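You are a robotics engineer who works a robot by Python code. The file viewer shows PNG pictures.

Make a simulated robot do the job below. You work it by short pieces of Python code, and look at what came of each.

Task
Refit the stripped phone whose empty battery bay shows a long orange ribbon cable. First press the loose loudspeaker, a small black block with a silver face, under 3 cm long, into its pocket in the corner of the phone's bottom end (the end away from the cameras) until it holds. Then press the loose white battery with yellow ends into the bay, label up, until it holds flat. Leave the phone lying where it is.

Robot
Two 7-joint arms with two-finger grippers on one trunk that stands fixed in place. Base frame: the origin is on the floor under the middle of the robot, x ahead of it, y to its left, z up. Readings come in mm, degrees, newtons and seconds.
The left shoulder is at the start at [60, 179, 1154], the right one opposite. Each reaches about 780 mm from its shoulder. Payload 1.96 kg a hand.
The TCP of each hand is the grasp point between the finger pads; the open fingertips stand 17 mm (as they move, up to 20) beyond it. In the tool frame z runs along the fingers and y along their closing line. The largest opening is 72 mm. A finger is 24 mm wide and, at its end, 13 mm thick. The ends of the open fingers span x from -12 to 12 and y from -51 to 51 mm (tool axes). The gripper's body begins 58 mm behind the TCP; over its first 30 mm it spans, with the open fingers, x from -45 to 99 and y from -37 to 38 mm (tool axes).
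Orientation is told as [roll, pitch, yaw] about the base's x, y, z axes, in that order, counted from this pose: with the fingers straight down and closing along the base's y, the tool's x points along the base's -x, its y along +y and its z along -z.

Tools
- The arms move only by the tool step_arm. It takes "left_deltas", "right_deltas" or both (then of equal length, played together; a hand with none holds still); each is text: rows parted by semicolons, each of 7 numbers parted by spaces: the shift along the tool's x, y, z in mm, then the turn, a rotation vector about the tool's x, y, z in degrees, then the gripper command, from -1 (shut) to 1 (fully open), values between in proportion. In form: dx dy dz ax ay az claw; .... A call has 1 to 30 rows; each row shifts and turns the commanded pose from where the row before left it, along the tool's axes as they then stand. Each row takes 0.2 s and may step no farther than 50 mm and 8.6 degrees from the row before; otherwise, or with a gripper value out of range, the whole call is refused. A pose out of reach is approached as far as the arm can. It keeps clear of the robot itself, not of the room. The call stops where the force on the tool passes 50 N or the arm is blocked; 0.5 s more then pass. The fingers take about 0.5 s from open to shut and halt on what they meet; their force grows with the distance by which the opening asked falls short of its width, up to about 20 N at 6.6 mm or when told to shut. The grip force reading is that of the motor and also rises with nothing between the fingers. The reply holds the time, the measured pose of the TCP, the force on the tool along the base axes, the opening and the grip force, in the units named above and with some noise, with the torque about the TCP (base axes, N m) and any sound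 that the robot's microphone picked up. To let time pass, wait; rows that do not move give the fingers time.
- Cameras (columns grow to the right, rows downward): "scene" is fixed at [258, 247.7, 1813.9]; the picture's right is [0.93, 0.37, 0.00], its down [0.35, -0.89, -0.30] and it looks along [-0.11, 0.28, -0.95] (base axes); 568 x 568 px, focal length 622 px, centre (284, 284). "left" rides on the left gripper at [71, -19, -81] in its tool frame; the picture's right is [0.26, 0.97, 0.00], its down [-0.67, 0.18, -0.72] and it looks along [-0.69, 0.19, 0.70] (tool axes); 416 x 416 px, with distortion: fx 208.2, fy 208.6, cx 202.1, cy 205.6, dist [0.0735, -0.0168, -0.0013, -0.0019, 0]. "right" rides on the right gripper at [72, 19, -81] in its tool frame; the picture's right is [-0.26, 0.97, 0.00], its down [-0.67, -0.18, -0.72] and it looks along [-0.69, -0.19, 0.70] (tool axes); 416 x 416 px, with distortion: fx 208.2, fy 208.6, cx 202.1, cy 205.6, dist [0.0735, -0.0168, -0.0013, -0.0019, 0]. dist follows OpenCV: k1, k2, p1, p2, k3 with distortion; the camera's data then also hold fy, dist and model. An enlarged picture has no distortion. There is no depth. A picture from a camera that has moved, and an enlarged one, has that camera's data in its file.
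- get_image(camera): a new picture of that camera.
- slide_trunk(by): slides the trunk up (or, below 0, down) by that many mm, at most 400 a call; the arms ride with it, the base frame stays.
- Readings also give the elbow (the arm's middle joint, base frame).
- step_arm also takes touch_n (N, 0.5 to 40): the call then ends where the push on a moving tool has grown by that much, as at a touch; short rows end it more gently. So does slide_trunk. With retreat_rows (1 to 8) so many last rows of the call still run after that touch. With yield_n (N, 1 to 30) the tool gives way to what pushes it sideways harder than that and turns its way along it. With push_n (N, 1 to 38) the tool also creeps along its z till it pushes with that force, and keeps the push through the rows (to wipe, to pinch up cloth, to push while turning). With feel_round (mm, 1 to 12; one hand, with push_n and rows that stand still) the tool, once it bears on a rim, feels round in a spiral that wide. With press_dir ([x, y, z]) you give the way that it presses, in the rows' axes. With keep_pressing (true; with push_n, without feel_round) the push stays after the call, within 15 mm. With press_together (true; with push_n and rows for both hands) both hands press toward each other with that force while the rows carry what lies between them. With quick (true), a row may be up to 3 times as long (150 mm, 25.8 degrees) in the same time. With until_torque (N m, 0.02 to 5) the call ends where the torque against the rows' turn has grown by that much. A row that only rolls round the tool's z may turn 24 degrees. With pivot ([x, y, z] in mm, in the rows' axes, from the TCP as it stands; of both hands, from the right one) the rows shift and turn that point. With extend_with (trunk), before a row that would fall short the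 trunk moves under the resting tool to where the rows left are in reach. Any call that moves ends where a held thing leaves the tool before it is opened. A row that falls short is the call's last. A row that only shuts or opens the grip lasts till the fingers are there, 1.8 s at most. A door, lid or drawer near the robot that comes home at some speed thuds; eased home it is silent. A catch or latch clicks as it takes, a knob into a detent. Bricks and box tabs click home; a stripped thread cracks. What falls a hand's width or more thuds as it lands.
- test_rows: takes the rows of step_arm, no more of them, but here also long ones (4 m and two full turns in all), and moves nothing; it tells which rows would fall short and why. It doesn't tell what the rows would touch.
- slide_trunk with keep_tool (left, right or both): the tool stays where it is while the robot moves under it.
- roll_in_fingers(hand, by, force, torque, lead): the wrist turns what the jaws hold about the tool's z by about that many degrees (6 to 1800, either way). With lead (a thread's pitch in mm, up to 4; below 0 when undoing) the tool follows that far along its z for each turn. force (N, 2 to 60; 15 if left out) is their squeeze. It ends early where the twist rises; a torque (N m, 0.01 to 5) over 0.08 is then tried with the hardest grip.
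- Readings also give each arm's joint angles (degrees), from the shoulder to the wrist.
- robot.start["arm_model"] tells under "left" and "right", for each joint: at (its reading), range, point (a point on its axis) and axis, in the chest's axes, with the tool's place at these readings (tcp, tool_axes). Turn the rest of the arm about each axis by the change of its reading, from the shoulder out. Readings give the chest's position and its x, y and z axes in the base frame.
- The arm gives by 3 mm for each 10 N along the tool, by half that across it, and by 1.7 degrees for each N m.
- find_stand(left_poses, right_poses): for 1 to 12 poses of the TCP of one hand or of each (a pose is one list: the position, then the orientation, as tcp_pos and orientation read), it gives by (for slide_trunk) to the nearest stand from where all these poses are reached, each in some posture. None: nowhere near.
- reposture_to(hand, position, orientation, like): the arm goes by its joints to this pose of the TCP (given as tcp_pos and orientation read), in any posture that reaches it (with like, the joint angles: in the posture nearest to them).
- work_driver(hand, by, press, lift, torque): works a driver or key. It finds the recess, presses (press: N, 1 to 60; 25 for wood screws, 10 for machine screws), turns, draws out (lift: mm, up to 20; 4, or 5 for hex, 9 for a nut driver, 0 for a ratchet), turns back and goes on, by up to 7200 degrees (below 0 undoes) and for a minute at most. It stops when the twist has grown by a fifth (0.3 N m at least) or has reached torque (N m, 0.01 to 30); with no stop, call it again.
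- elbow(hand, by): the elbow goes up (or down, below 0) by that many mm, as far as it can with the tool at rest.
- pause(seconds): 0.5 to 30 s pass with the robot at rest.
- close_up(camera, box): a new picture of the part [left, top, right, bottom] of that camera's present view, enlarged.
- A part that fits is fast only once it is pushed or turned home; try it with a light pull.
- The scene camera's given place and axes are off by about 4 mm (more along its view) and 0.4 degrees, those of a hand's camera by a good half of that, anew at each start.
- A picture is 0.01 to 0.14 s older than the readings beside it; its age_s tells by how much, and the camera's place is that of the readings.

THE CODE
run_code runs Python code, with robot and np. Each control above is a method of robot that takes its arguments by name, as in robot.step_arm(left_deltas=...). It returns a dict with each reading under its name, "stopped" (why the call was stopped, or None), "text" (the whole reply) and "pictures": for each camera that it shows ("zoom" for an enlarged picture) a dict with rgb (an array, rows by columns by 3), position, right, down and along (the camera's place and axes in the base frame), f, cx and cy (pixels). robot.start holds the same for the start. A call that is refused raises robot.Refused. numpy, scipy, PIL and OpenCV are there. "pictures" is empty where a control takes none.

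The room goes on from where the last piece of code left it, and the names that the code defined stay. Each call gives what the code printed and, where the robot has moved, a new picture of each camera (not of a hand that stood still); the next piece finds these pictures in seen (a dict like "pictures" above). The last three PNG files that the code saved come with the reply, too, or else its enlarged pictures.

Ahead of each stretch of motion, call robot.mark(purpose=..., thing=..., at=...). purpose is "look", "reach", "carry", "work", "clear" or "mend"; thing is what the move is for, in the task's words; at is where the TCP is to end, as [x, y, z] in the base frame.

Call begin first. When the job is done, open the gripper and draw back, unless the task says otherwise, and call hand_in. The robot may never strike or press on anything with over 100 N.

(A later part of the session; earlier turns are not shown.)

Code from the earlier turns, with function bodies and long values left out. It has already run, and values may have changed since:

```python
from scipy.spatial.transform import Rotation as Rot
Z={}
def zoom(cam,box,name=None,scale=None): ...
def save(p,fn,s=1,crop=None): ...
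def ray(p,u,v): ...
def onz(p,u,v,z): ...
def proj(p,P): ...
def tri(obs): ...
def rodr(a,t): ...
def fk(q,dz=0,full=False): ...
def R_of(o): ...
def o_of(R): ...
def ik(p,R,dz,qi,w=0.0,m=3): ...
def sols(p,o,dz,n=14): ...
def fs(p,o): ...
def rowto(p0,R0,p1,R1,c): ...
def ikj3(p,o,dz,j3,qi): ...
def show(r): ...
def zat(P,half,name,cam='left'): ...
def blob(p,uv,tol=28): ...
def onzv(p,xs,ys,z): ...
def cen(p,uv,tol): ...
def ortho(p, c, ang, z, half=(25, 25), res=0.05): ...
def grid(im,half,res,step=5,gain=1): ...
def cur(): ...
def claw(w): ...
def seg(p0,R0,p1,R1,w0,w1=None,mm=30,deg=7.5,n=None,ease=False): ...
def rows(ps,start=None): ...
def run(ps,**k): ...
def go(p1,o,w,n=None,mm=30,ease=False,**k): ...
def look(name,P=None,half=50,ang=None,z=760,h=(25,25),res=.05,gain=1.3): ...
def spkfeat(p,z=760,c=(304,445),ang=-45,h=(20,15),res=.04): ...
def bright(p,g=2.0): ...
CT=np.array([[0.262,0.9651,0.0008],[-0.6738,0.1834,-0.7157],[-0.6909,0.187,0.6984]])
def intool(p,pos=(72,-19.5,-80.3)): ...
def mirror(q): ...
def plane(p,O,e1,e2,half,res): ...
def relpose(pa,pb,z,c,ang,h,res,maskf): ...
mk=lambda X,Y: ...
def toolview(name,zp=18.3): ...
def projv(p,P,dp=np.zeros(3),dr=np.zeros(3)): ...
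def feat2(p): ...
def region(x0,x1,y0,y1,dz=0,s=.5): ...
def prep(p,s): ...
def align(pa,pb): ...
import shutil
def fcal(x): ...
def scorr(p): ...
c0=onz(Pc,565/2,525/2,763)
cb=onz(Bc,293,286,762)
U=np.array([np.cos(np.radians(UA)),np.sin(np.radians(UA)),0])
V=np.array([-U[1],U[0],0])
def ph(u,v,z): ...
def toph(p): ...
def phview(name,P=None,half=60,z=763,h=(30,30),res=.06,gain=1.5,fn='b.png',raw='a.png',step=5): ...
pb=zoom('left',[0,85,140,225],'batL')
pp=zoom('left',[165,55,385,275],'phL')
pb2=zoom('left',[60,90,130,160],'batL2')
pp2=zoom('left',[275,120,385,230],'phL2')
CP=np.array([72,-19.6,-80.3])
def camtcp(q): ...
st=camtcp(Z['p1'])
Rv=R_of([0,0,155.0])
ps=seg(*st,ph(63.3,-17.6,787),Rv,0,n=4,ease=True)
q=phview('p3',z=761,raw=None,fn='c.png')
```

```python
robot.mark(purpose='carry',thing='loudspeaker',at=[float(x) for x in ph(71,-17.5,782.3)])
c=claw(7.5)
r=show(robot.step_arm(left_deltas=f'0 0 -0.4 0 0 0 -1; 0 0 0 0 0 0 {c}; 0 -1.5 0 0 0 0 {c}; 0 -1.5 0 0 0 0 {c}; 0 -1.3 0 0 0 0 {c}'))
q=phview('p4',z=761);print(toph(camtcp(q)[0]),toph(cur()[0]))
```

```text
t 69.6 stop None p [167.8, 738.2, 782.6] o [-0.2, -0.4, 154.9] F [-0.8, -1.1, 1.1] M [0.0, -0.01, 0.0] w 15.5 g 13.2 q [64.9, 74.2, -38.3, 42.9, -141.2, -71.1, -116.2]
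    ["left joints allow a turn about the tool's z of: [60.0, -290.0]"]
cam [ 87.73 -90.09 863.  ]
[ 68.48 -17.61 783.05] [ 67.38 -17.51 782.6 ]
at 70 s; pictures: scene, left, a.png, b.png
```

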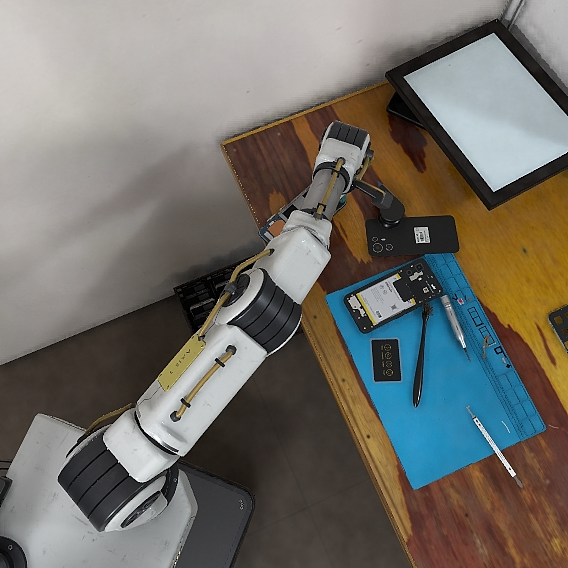

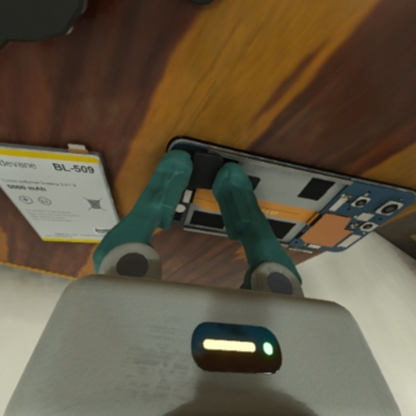

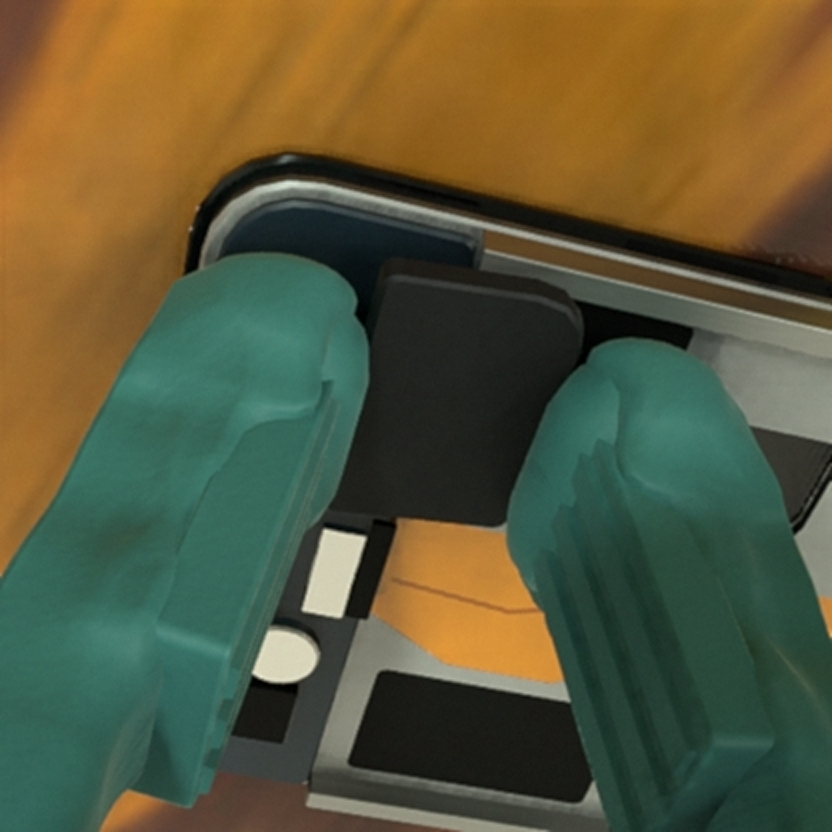

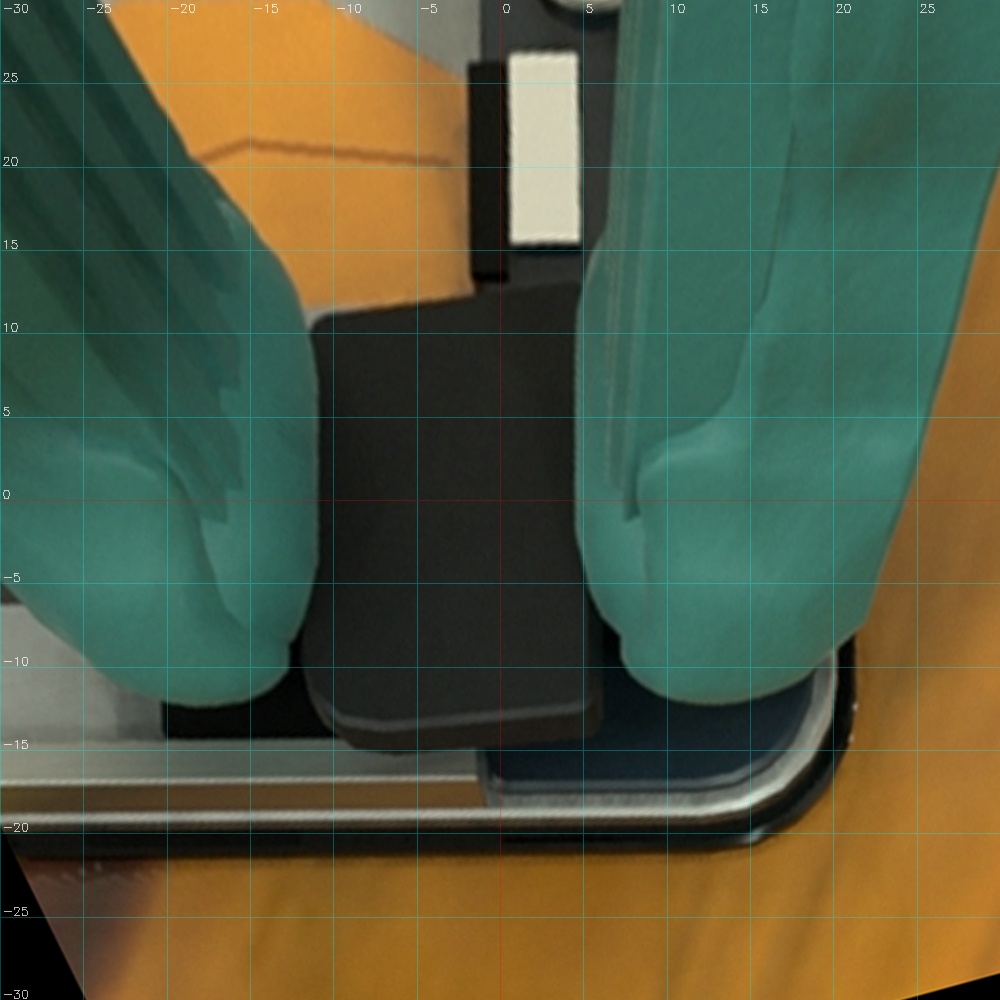

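```python
toolview('p5');save(bright(Z['p5'],2.5),'a.png',2)
pp=zoom('left',[150,40,416,306],'phL3')
save(grid(ortho(pp,c0,65,761,(100,45),.13),(100,45),.13,step=10,gain=1.5),'c.png')
```

```text
[242.2 726.1 863. ]
at 70 s; pictures: b.png, a.png, c.png
```

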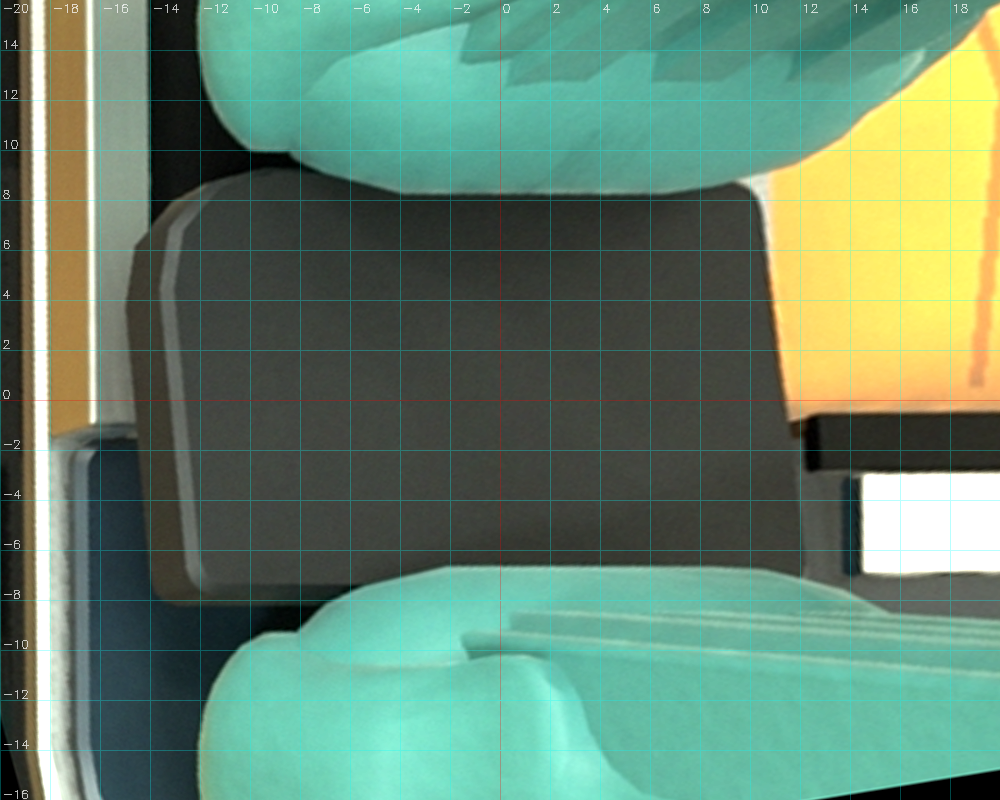

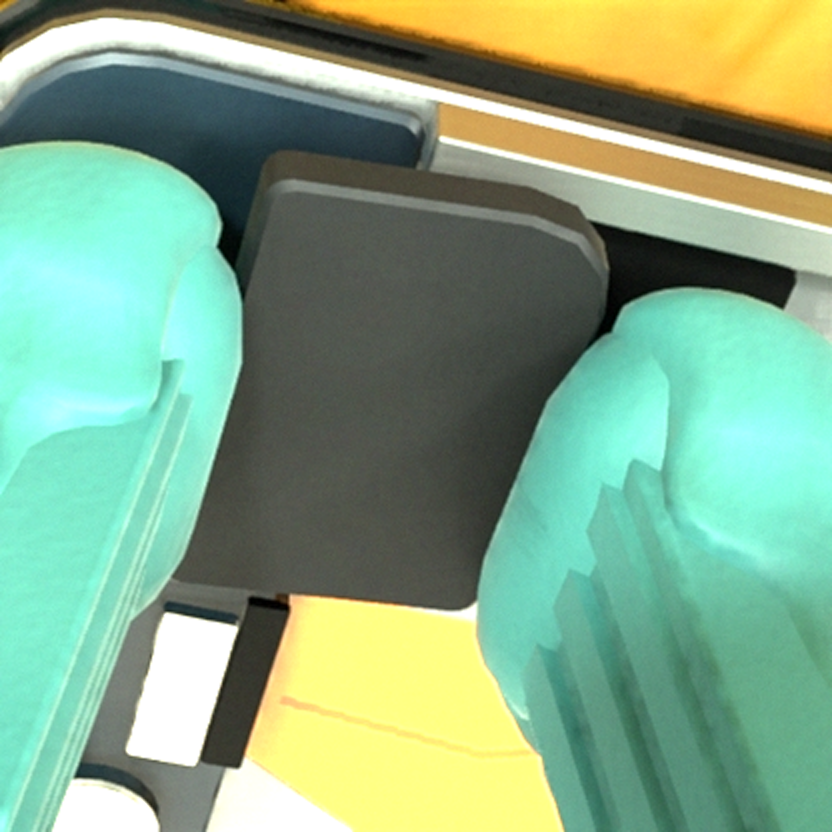

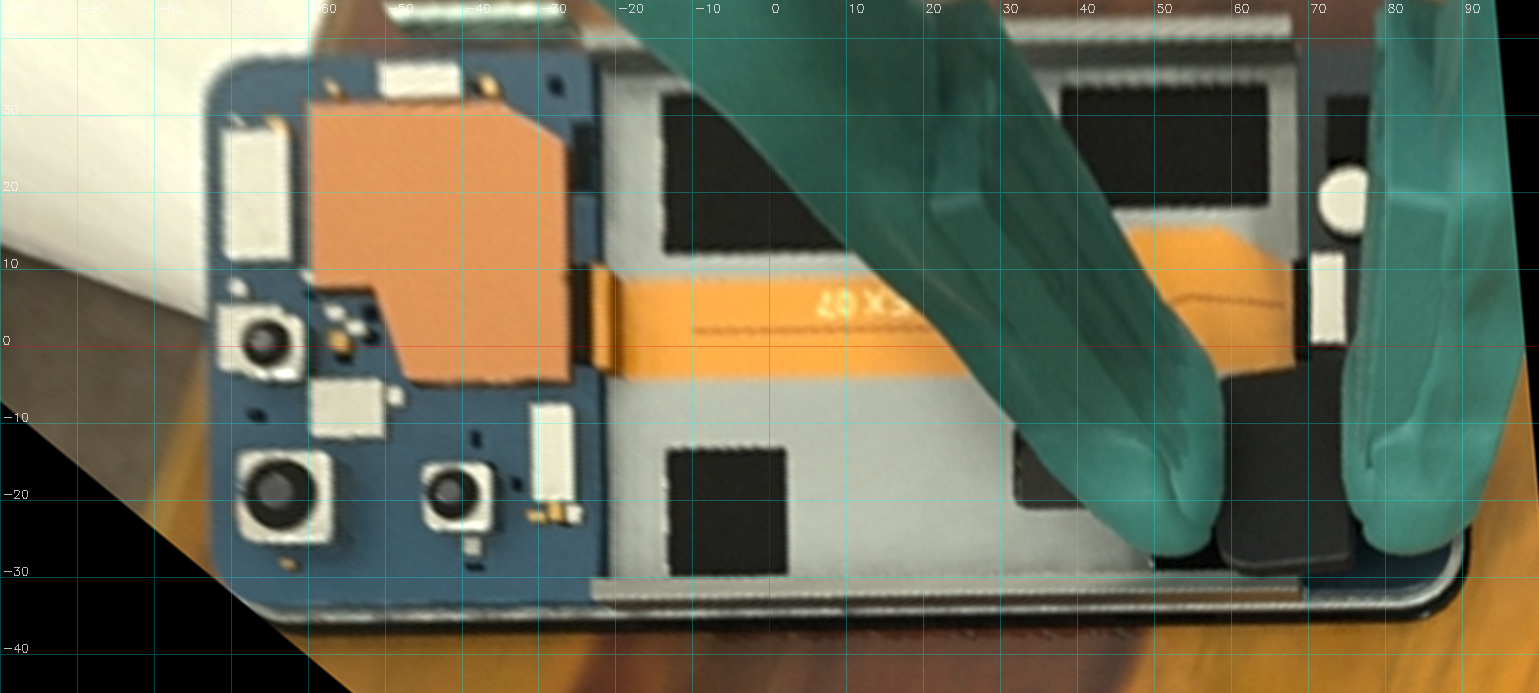

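```python
robot.mark(purpose='mend',thing='loudspeaker',at=[float(x) for x in ph(62,-62,779)])
r=show(robot.step_arm(left_deltas=f'0 0 -1.5 0 0 0 {c}; 0 0 -3 0 0 0 {c}'))
toolview('p6')
```

```text
t 70.3 stop None p [167.6, 738.1, 787.0] o [-0.3, -0.4, 154.9] F [-0.5, 0.0, -0.6] M [-0.01, -0.04, 0.0] w 15.5 g 13.0 q [64.7, 73.7, -38.4, 43.3, -141.3, -71.3, -116.3]
    ["left joints allow a turn about the tool's z of: [60.0, -290.0]"]
[241.5 725.7 866.6]
at 70 s; pictures: scene, left, b.png
```

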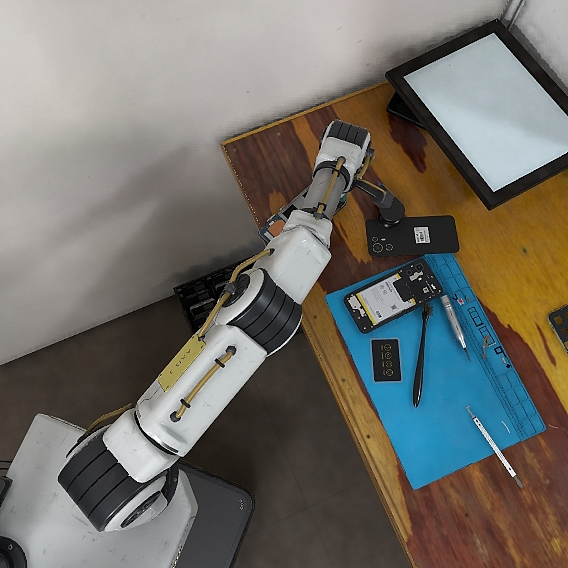

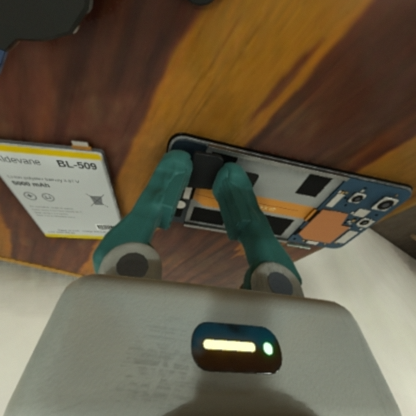

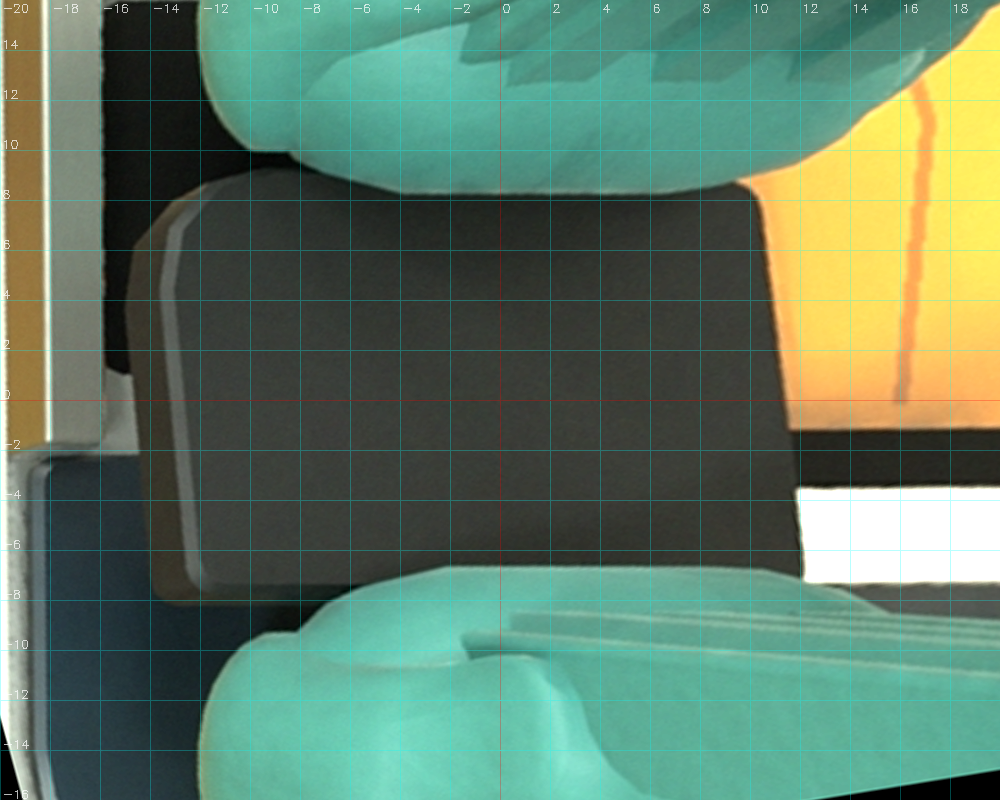

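```python
st=(ph(68,-17.7,786.8),cur()[1])
ps=[(ph(67,-21,793),Rv,7.5),(ph(63,-37,796),Rv,7.5),(ph(58,-55,794),Rv,7.5),(ph(56,-62,788),Rv,7.5),(ph(56,-62,783),Rv,7.5)]
r=show(robot.step_arm(left_deltas=rows(ps,st)))
r=show(robot.step_arm(left_deltas='; '.join([f'0 0 0.7 0 0 0 {c}']*9),touch_n=1.5))
c=claw(21)
r=show(robot.step_arm(left_deltas=f'0 0 -0.4 0 0 0 {c}; 0 0 0 0 0 0 {c}; 0 0 -1 0 0 0 {c}; 0 0 -2 0 0 0 {c}'))
toolview('p7')
```

```text
t 71.6 stop None p [203.5, 709.1, 781.6] o [0.1, 0.3, 155.0] F [0.3, 0.4, -0.6] M [0.02, 0.04, 0.03] w 15.5 g 12.5 q [57.0, 68.8, -38.5, 55.0, -140.7, -67.2, -115.8]
    ["left joints allow a turn about the tool's z of: [60.0, -290.0]"]
t 73.5 stop stopped in row 7 (left hand): the force on the tool changed by as much as was asked; the commanded pose now lies on the row's line, as far along as the tool got p [204.5, 708.5, 779.8] o [0.1, 0.3, 155.0] F [-0.5, 0.2, 1.0] M [0.05, 0.02, -0.02] w 15.5 g 13.4 q [56.9, 69.0, -38.4, 55.4, -140.6, -66.7, -115.9]
    ["left joints allow a turn about the tool's z of: [60.0, -290.0]", "stopped in row 7 (left hand): the force on the tool changed by as much as was asked; the commanded pose now lies on the row's line, as far along as the tool got"]
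t 75.1 stop None p [203.4, 709.2, 784.0] o [0.0, 0.5, 155.0] F [0.0, -0.6, 0.2] M [-0.02, -0.02, -0.01] w 21.5 g 0.1 q [56.9, 68.3, -38.4, 56.0, -140.4, -66.6, -116.2]
    ["left joints allow a turn about the tool's z of: [60.0, -290.0]"]
[275.6 697.4 864.7]
at 75 s; pictures: scene, left, b.png
```

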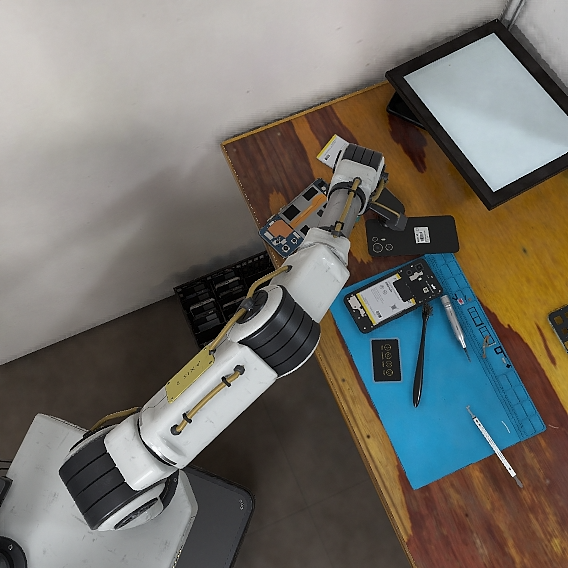

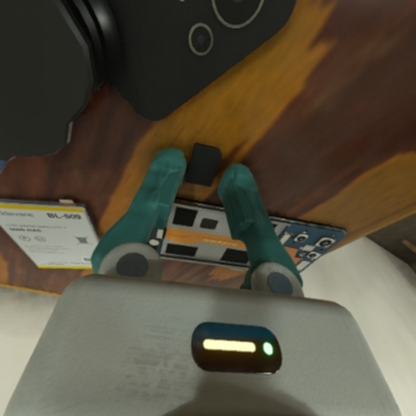

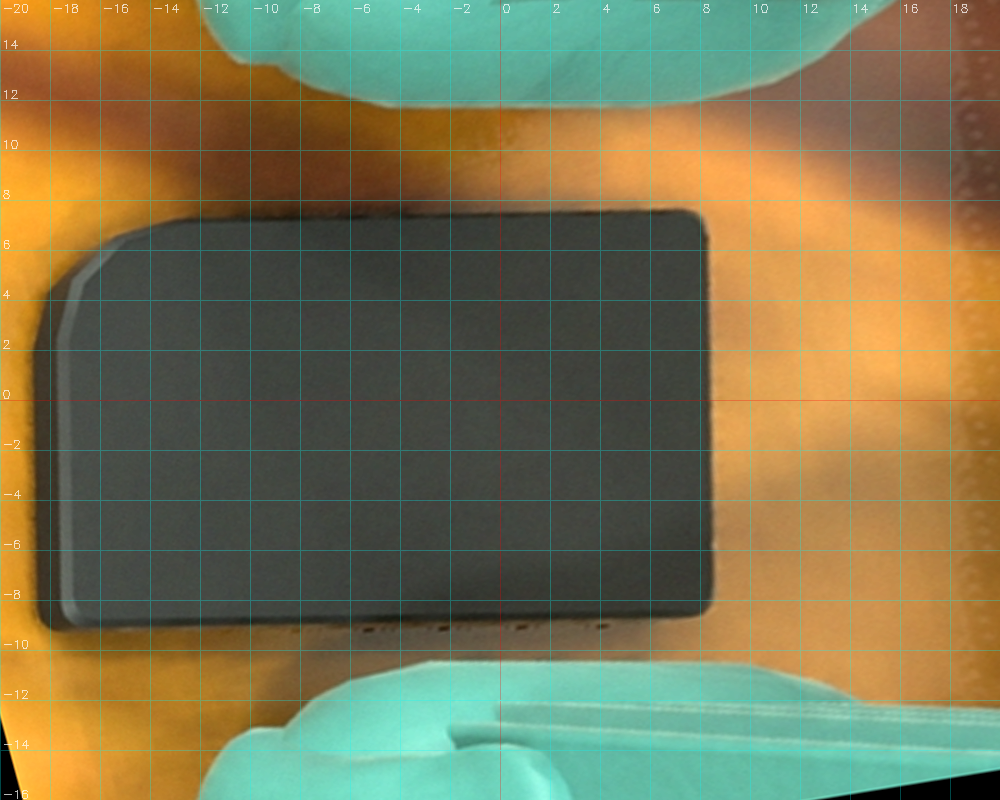

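```python
c=claw(13.9)
r=show(robot.step_arm(left_deltas=f'0.8 -1.6 0 0 -0.2 -0.5 {c}; 0.8 -1.5 0.5 0 -0.2 -0.5 {c}; 0 0 0.8 0 0 0 {c}; 0 0.2 0.8 0 0 0 {c}; '+'; '.join([f'0 0.45 0.5 0 0 0 {c}']*6)))
toolview('p8')
```

```text
t 77.3 stop None p [206.6, 707.8, 779.1] o [0.1, -0.2, 155.8] F [0.9, -0.7, 2.0] M [0.01, -0.06, 0.01] w 13.8 g 0.1 q [56.3, 69.2, -38.8, 55.6, -140.5, -66.3, -114.7]
    ["left joints allow a turn about the tool's z of: [60.0, -290.0]"]
[279.6 697.9 858.9]
at 77 s; pictures: scene, left, b.png
```

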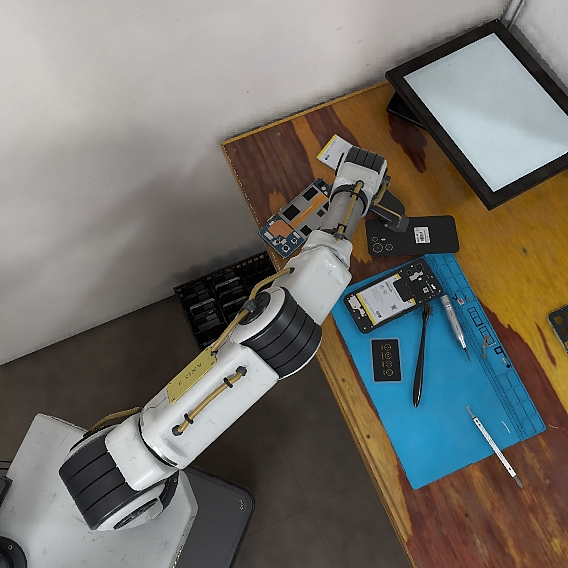

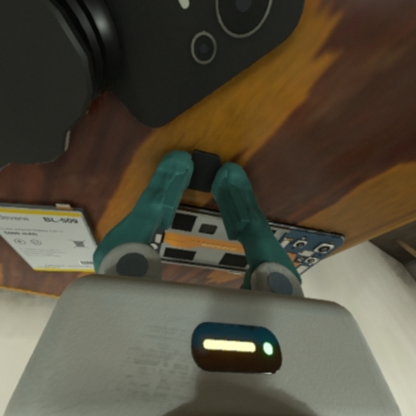

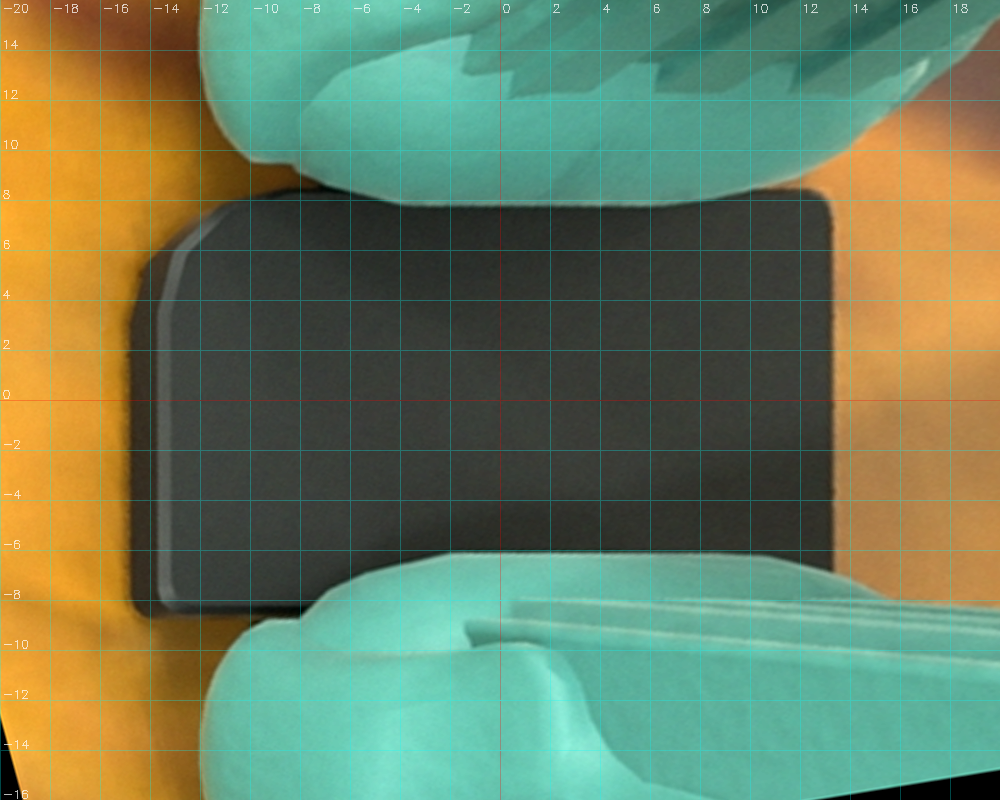

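```python
r=show(robot.step_arm(left_deltas=f'-0.5 0 -3.4 0 0 0 {c}; -1 -3.9 0 0 0 0 {c}; 0 0 1.0 0 0 0 {c}; 0 0 0.7 0 0 0 {c}; 0 0 0 0 0 0 {c}; 0 0 0 0 0 0 {c}'))
toolview('p9')
```

```text
t 78.6 stop None p [206.6, 711.4, 781.3] o [0.1, -0.3, 155.8] F [0.5, -0.4, 3.2] M [-0.02, 0.02, -0.04] w 13.2 g 0.0 q [57.0, 69.9, -39.0, 53.6, -140.5, -67.3, -114.2]
    ["left joints allow a turn about the tool's z of: [60.0, -290.0]"]
[279.8 701.3 860.2]
at 79 s; pictures: scene, left, b.png
```

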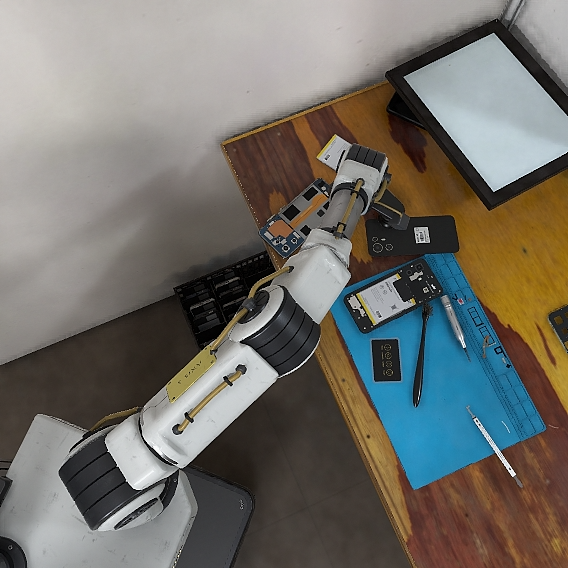

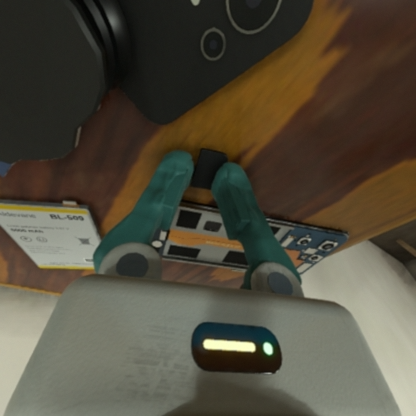

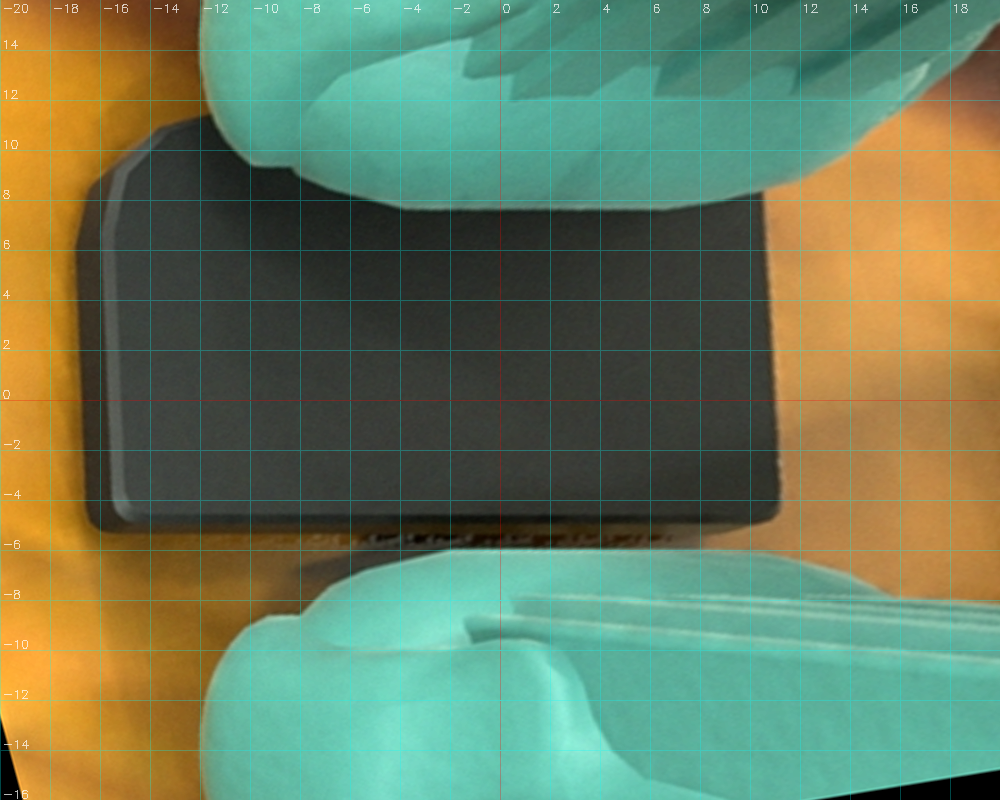

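```python
r=show(robot.step_arm(left_deltas='; '.join([f'0 0.55 0.35 0 0 0 {c}']*6)))
toolview('p10')
```

```text
t 80.1 stop None p [204.6, 709.1, 779.4] o [0.1, -0.3, 155.9] F [-0.3, -0.6, 3.8] M [-0.04, 0.03, -0.01] w 13.2 g 0.1 q [56.5, 69.2, -39.0, 55.4, -140.4, -66.5, -114.8]
    ["left joints allow a turn about the tool's z of: [60.0, -290.0]"]
[278.1 698.  859.7]
at 80 s; pictures: scene, left, b.png
```

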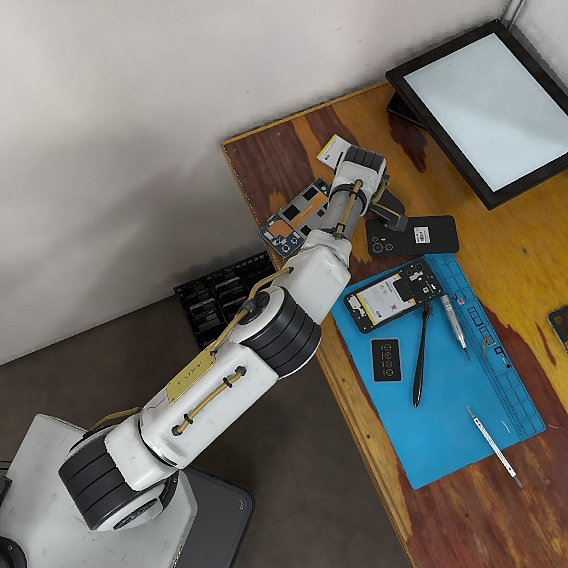

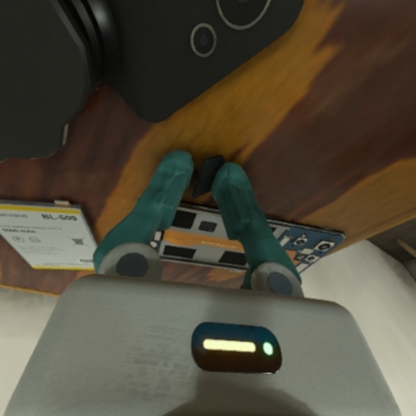

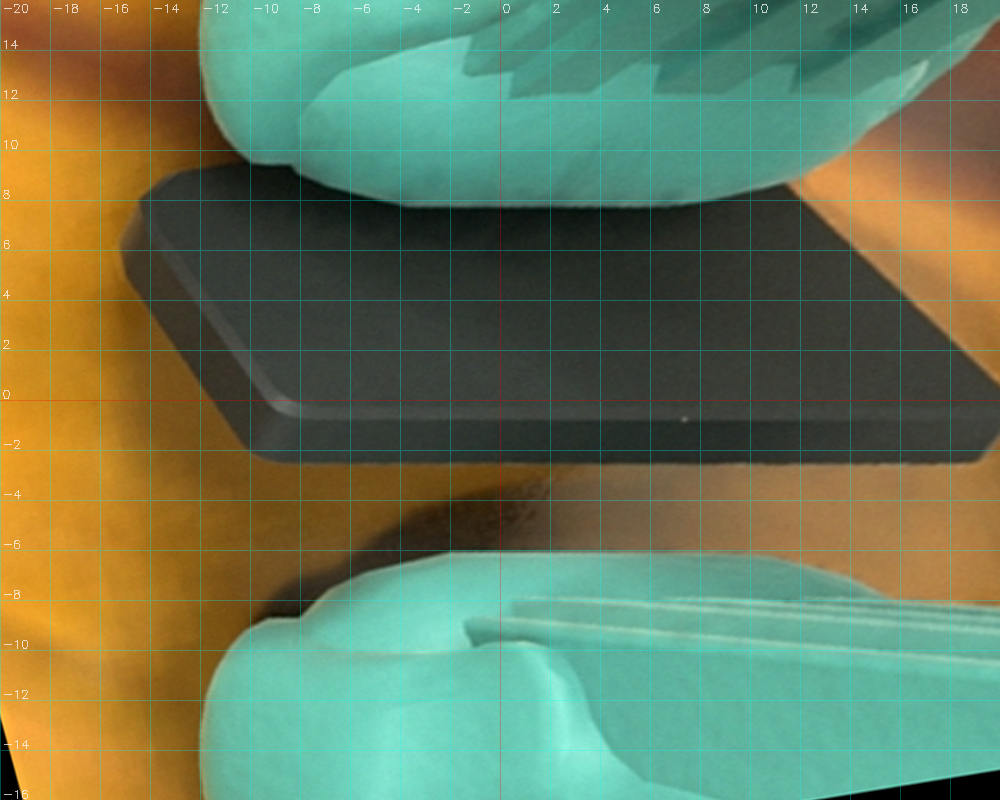

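```python
c2=claw(7)
r=show(robot.step_arm(left_deltas=f'0 0.45 0.1 0 0 0 {c}; 0 0 0 0 0 0 {c2}; 0 0 0 0 0 0 {c2}; 0 0.6 0 0 0 0 {c2}; 0 0.6 0 0 0 0 {c2}'))
toolview('p11');shutil.copy('b.png','a.png')
if r['left_width']<8 and r['left_grip_force']<2 and r['left_force'][2]<4:
    r=show(robot.step_arm(left_deltas='0 0 0 0 0 0 -1; 0 0 0 0 0 0 -1'));toolview('p12')
```

```text
t 81.8 stop None p [202.9, 707.5, 778.6] o [-0.1, 0.0, 155.9] F [-0.7, -1.2, 2.3] M [-0.01, -0.04, -0.02] w 6.8 g 0.1 q [56.3, 68.7, -38.8, 56.7, -140.1, -65.7, -115.5]
    ["left joints allow a turn about the tool's z of: [60.0, -290.0]"]
[277.5 696.2 857.7]
t 82.7 stop None p [202.9, 707.8, 778.5] o [0.1, 0.0, 156.0] F [-0.1, 0.1, 0.3] M [0.02, 0.0, -0.01] w 2.4 g 16.5 q [56.4, 68.9, -38.8, 56.4, -140.2, -66.0, -115.3]
    ["left joints allow a turn about the tool's z of: [60.0, -290.0]"]
[276.2 695.7 858.7]
at 83 s; pictures: scene, left, a.png, b.png
```

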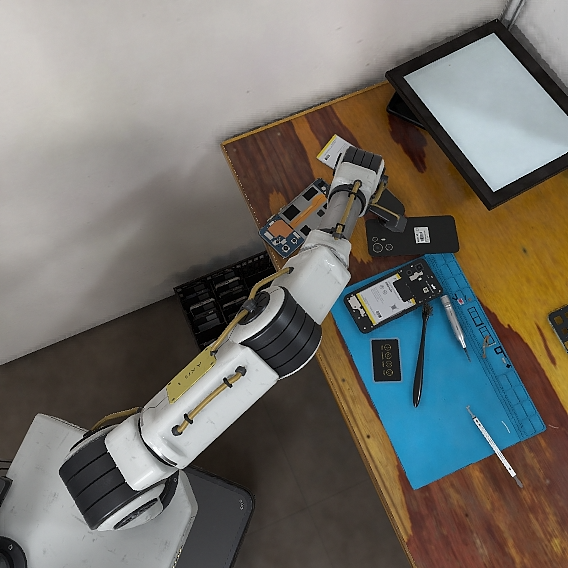

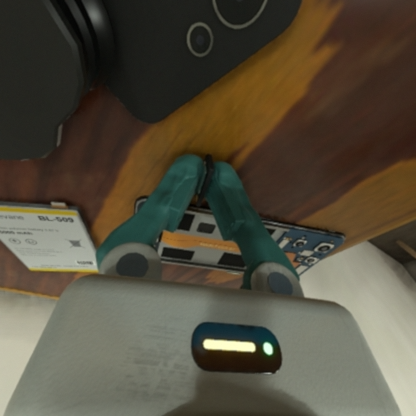

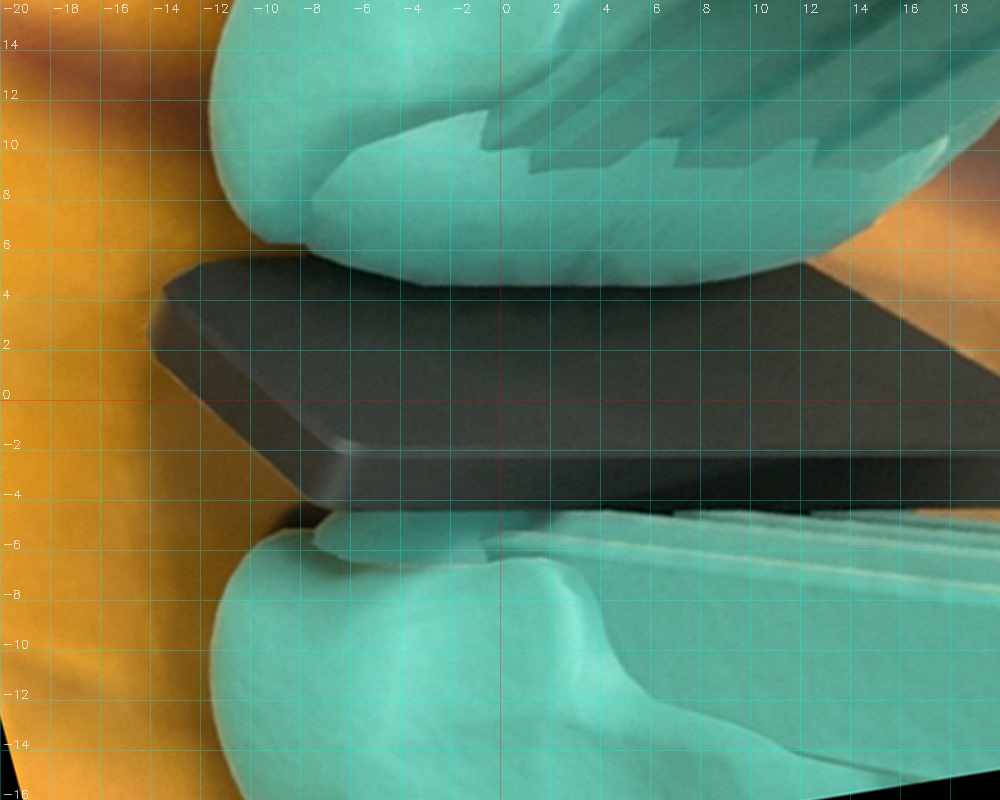

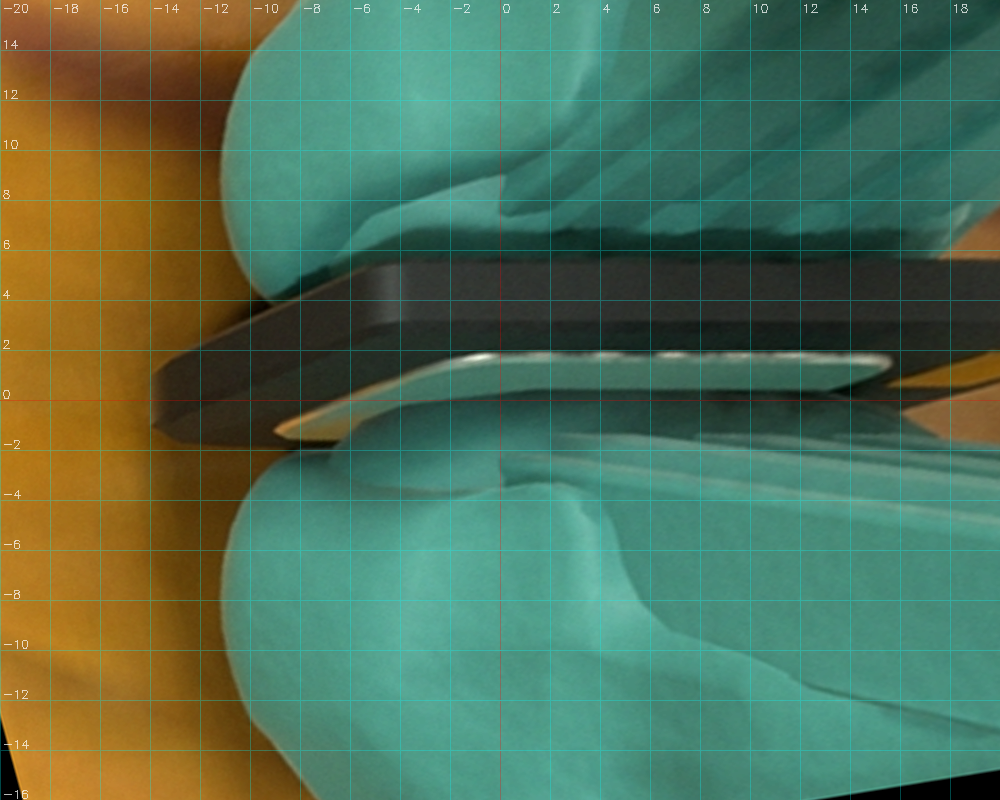

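```python
robot.mark(purpose='carry',thing='loudspeaker',at=[float(x) for x in ph(80.8,-15.8,784.5)])
def rx(a): return Rot.from_euler('x',a,degrees=True).as_matrix()
def ry(a): return Rot.from_euler('y',a,degrees=True).as_matrix()
st=((cur()[0]+camtcp(Z['p12'])[0])/2,cur()[1]);print(toph(st[0]))
ps=[(ph(56,-61,786),Rv@rx(1),0),(ph(62,-50,796),Rv@rx(5),0),(ph(71,-33,799),Rv@rx(10),0),(ph(78,-20,796),Rv@rx(15),0),(ph(80.8,-15.8,790),Rv@rx(18),0),(ph(80.8,-15.8,786),Rv@rx(18),0)]
r=show(robot.step_arm(left_deltas=rows(ps,st)))
q=phview('p13',P=ph(77,-15,761),z=761);print(toph(camtcp(q)[0]),toph(cur()[0]))
```

```text
[ 54.16 -62.15 778.4 ]
t 84.3 stop None p [173.8, 750.9, 786.3] o [-17.8, 0.0, 155.2] F [-1.2, 0.0, 0.6] M [0.01, 0.0, 0.02] w 2.4 g 16.6 q [61.0, 63.1, -34.6, 66.3, -131.3, -46.1, -130.4]
    ["left joints allow a turn about the tool's z of: [50.0, -310.0]"]
cam [ 75.01 -88.82 867.6 ]
[ 80.73 -16.82 785.15] [ 81.42 -17.61 786.3 ]
at 84 s; pictures: scene, left, a.png, b.png
```

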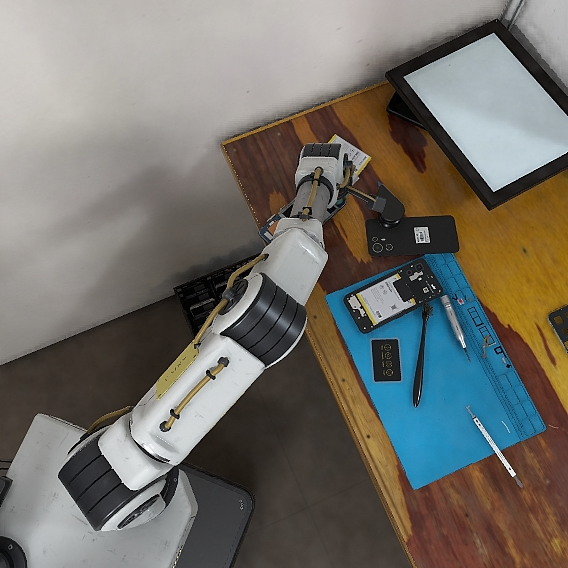

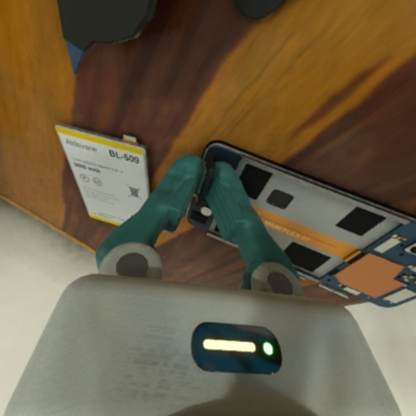

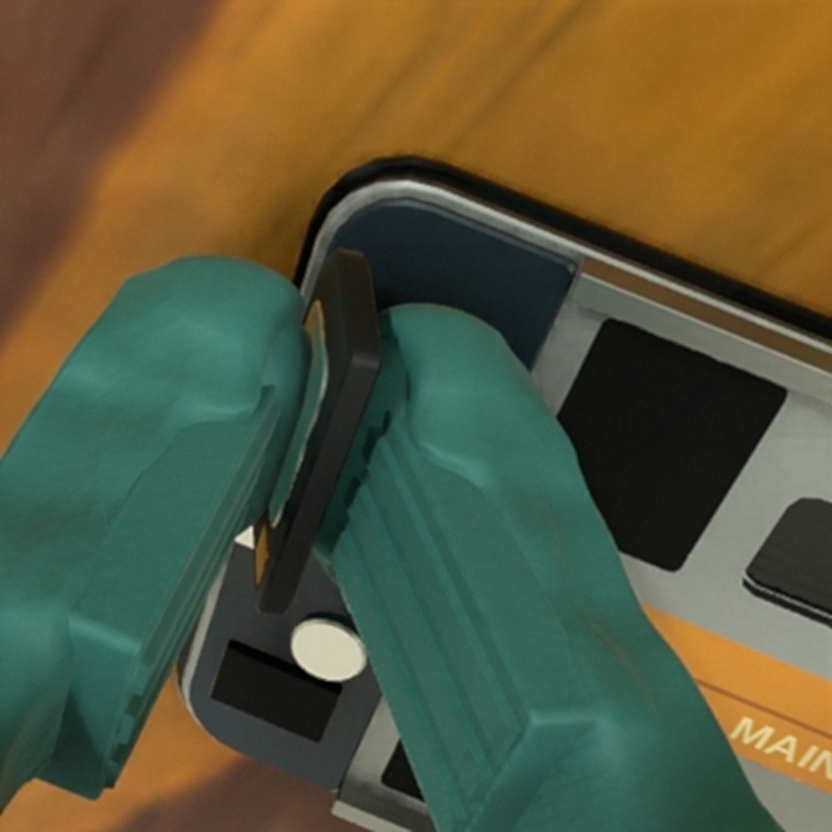

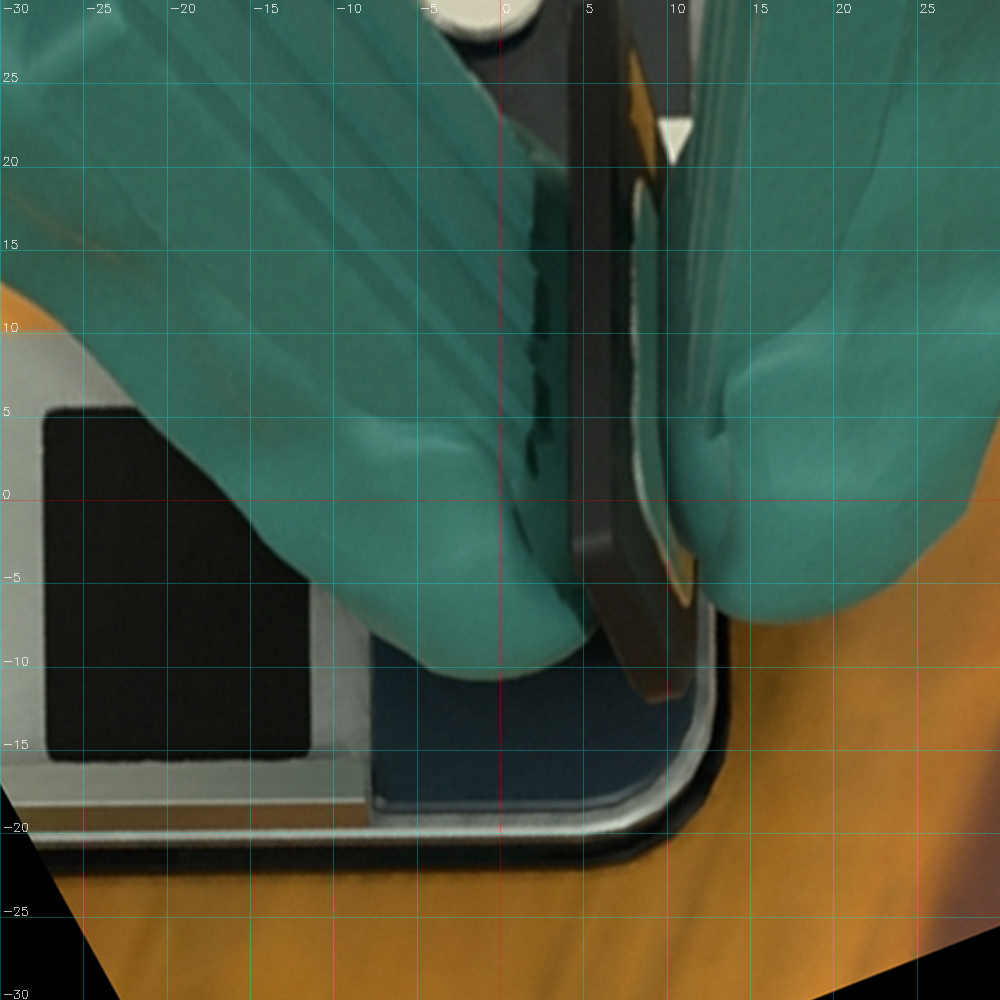

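```python
def rel(du,dv,dz,R=None):
    R=cur()[1] if R is None else R
    return R.T@(du*U+dv*V+np.array([0,0,dz]))
def rrow(du,dv,dz,w): return ' '.join('%.3f'%x for x in rel(du,dv,dz))+' 0 0 0 %.4f'%claw(w)
def rmove(lst,**k): return show(robot.step_arm(left_deltas='; '.join(rrow(*x) for x in lst),**k))
r=rmove([(0,0,-1.3,0),(0,0,0,12.8),(0,0,0,12.8)])
q=phview('p14',P=ph(77,-15,761),z=761);print(toph(camtcp(q)[0]),toph(cur()[0]))
```

```text
t 85.3 stop None p [173.7, 751.1, 786.7] o [-17.8, 0.0, 155.1] F [-0.5, 1.3, 3.2] M [-0.03, -0.01, -0.01] w 12.1 g 0.0 q [61.0, 63.3, -34.7, 66.0, -131.3, -46.3, -130.3]
    ["left joints allow a turn about the tool's z of: [50.0, -310.0]"]
cam [ 75.29 -88.7  867.9 ]
[ 80.94 -16.63 785.49] [ 81.56 -17.43 786.7 ]
at 85 s; pictures: scene, left, a.png, b.png
```

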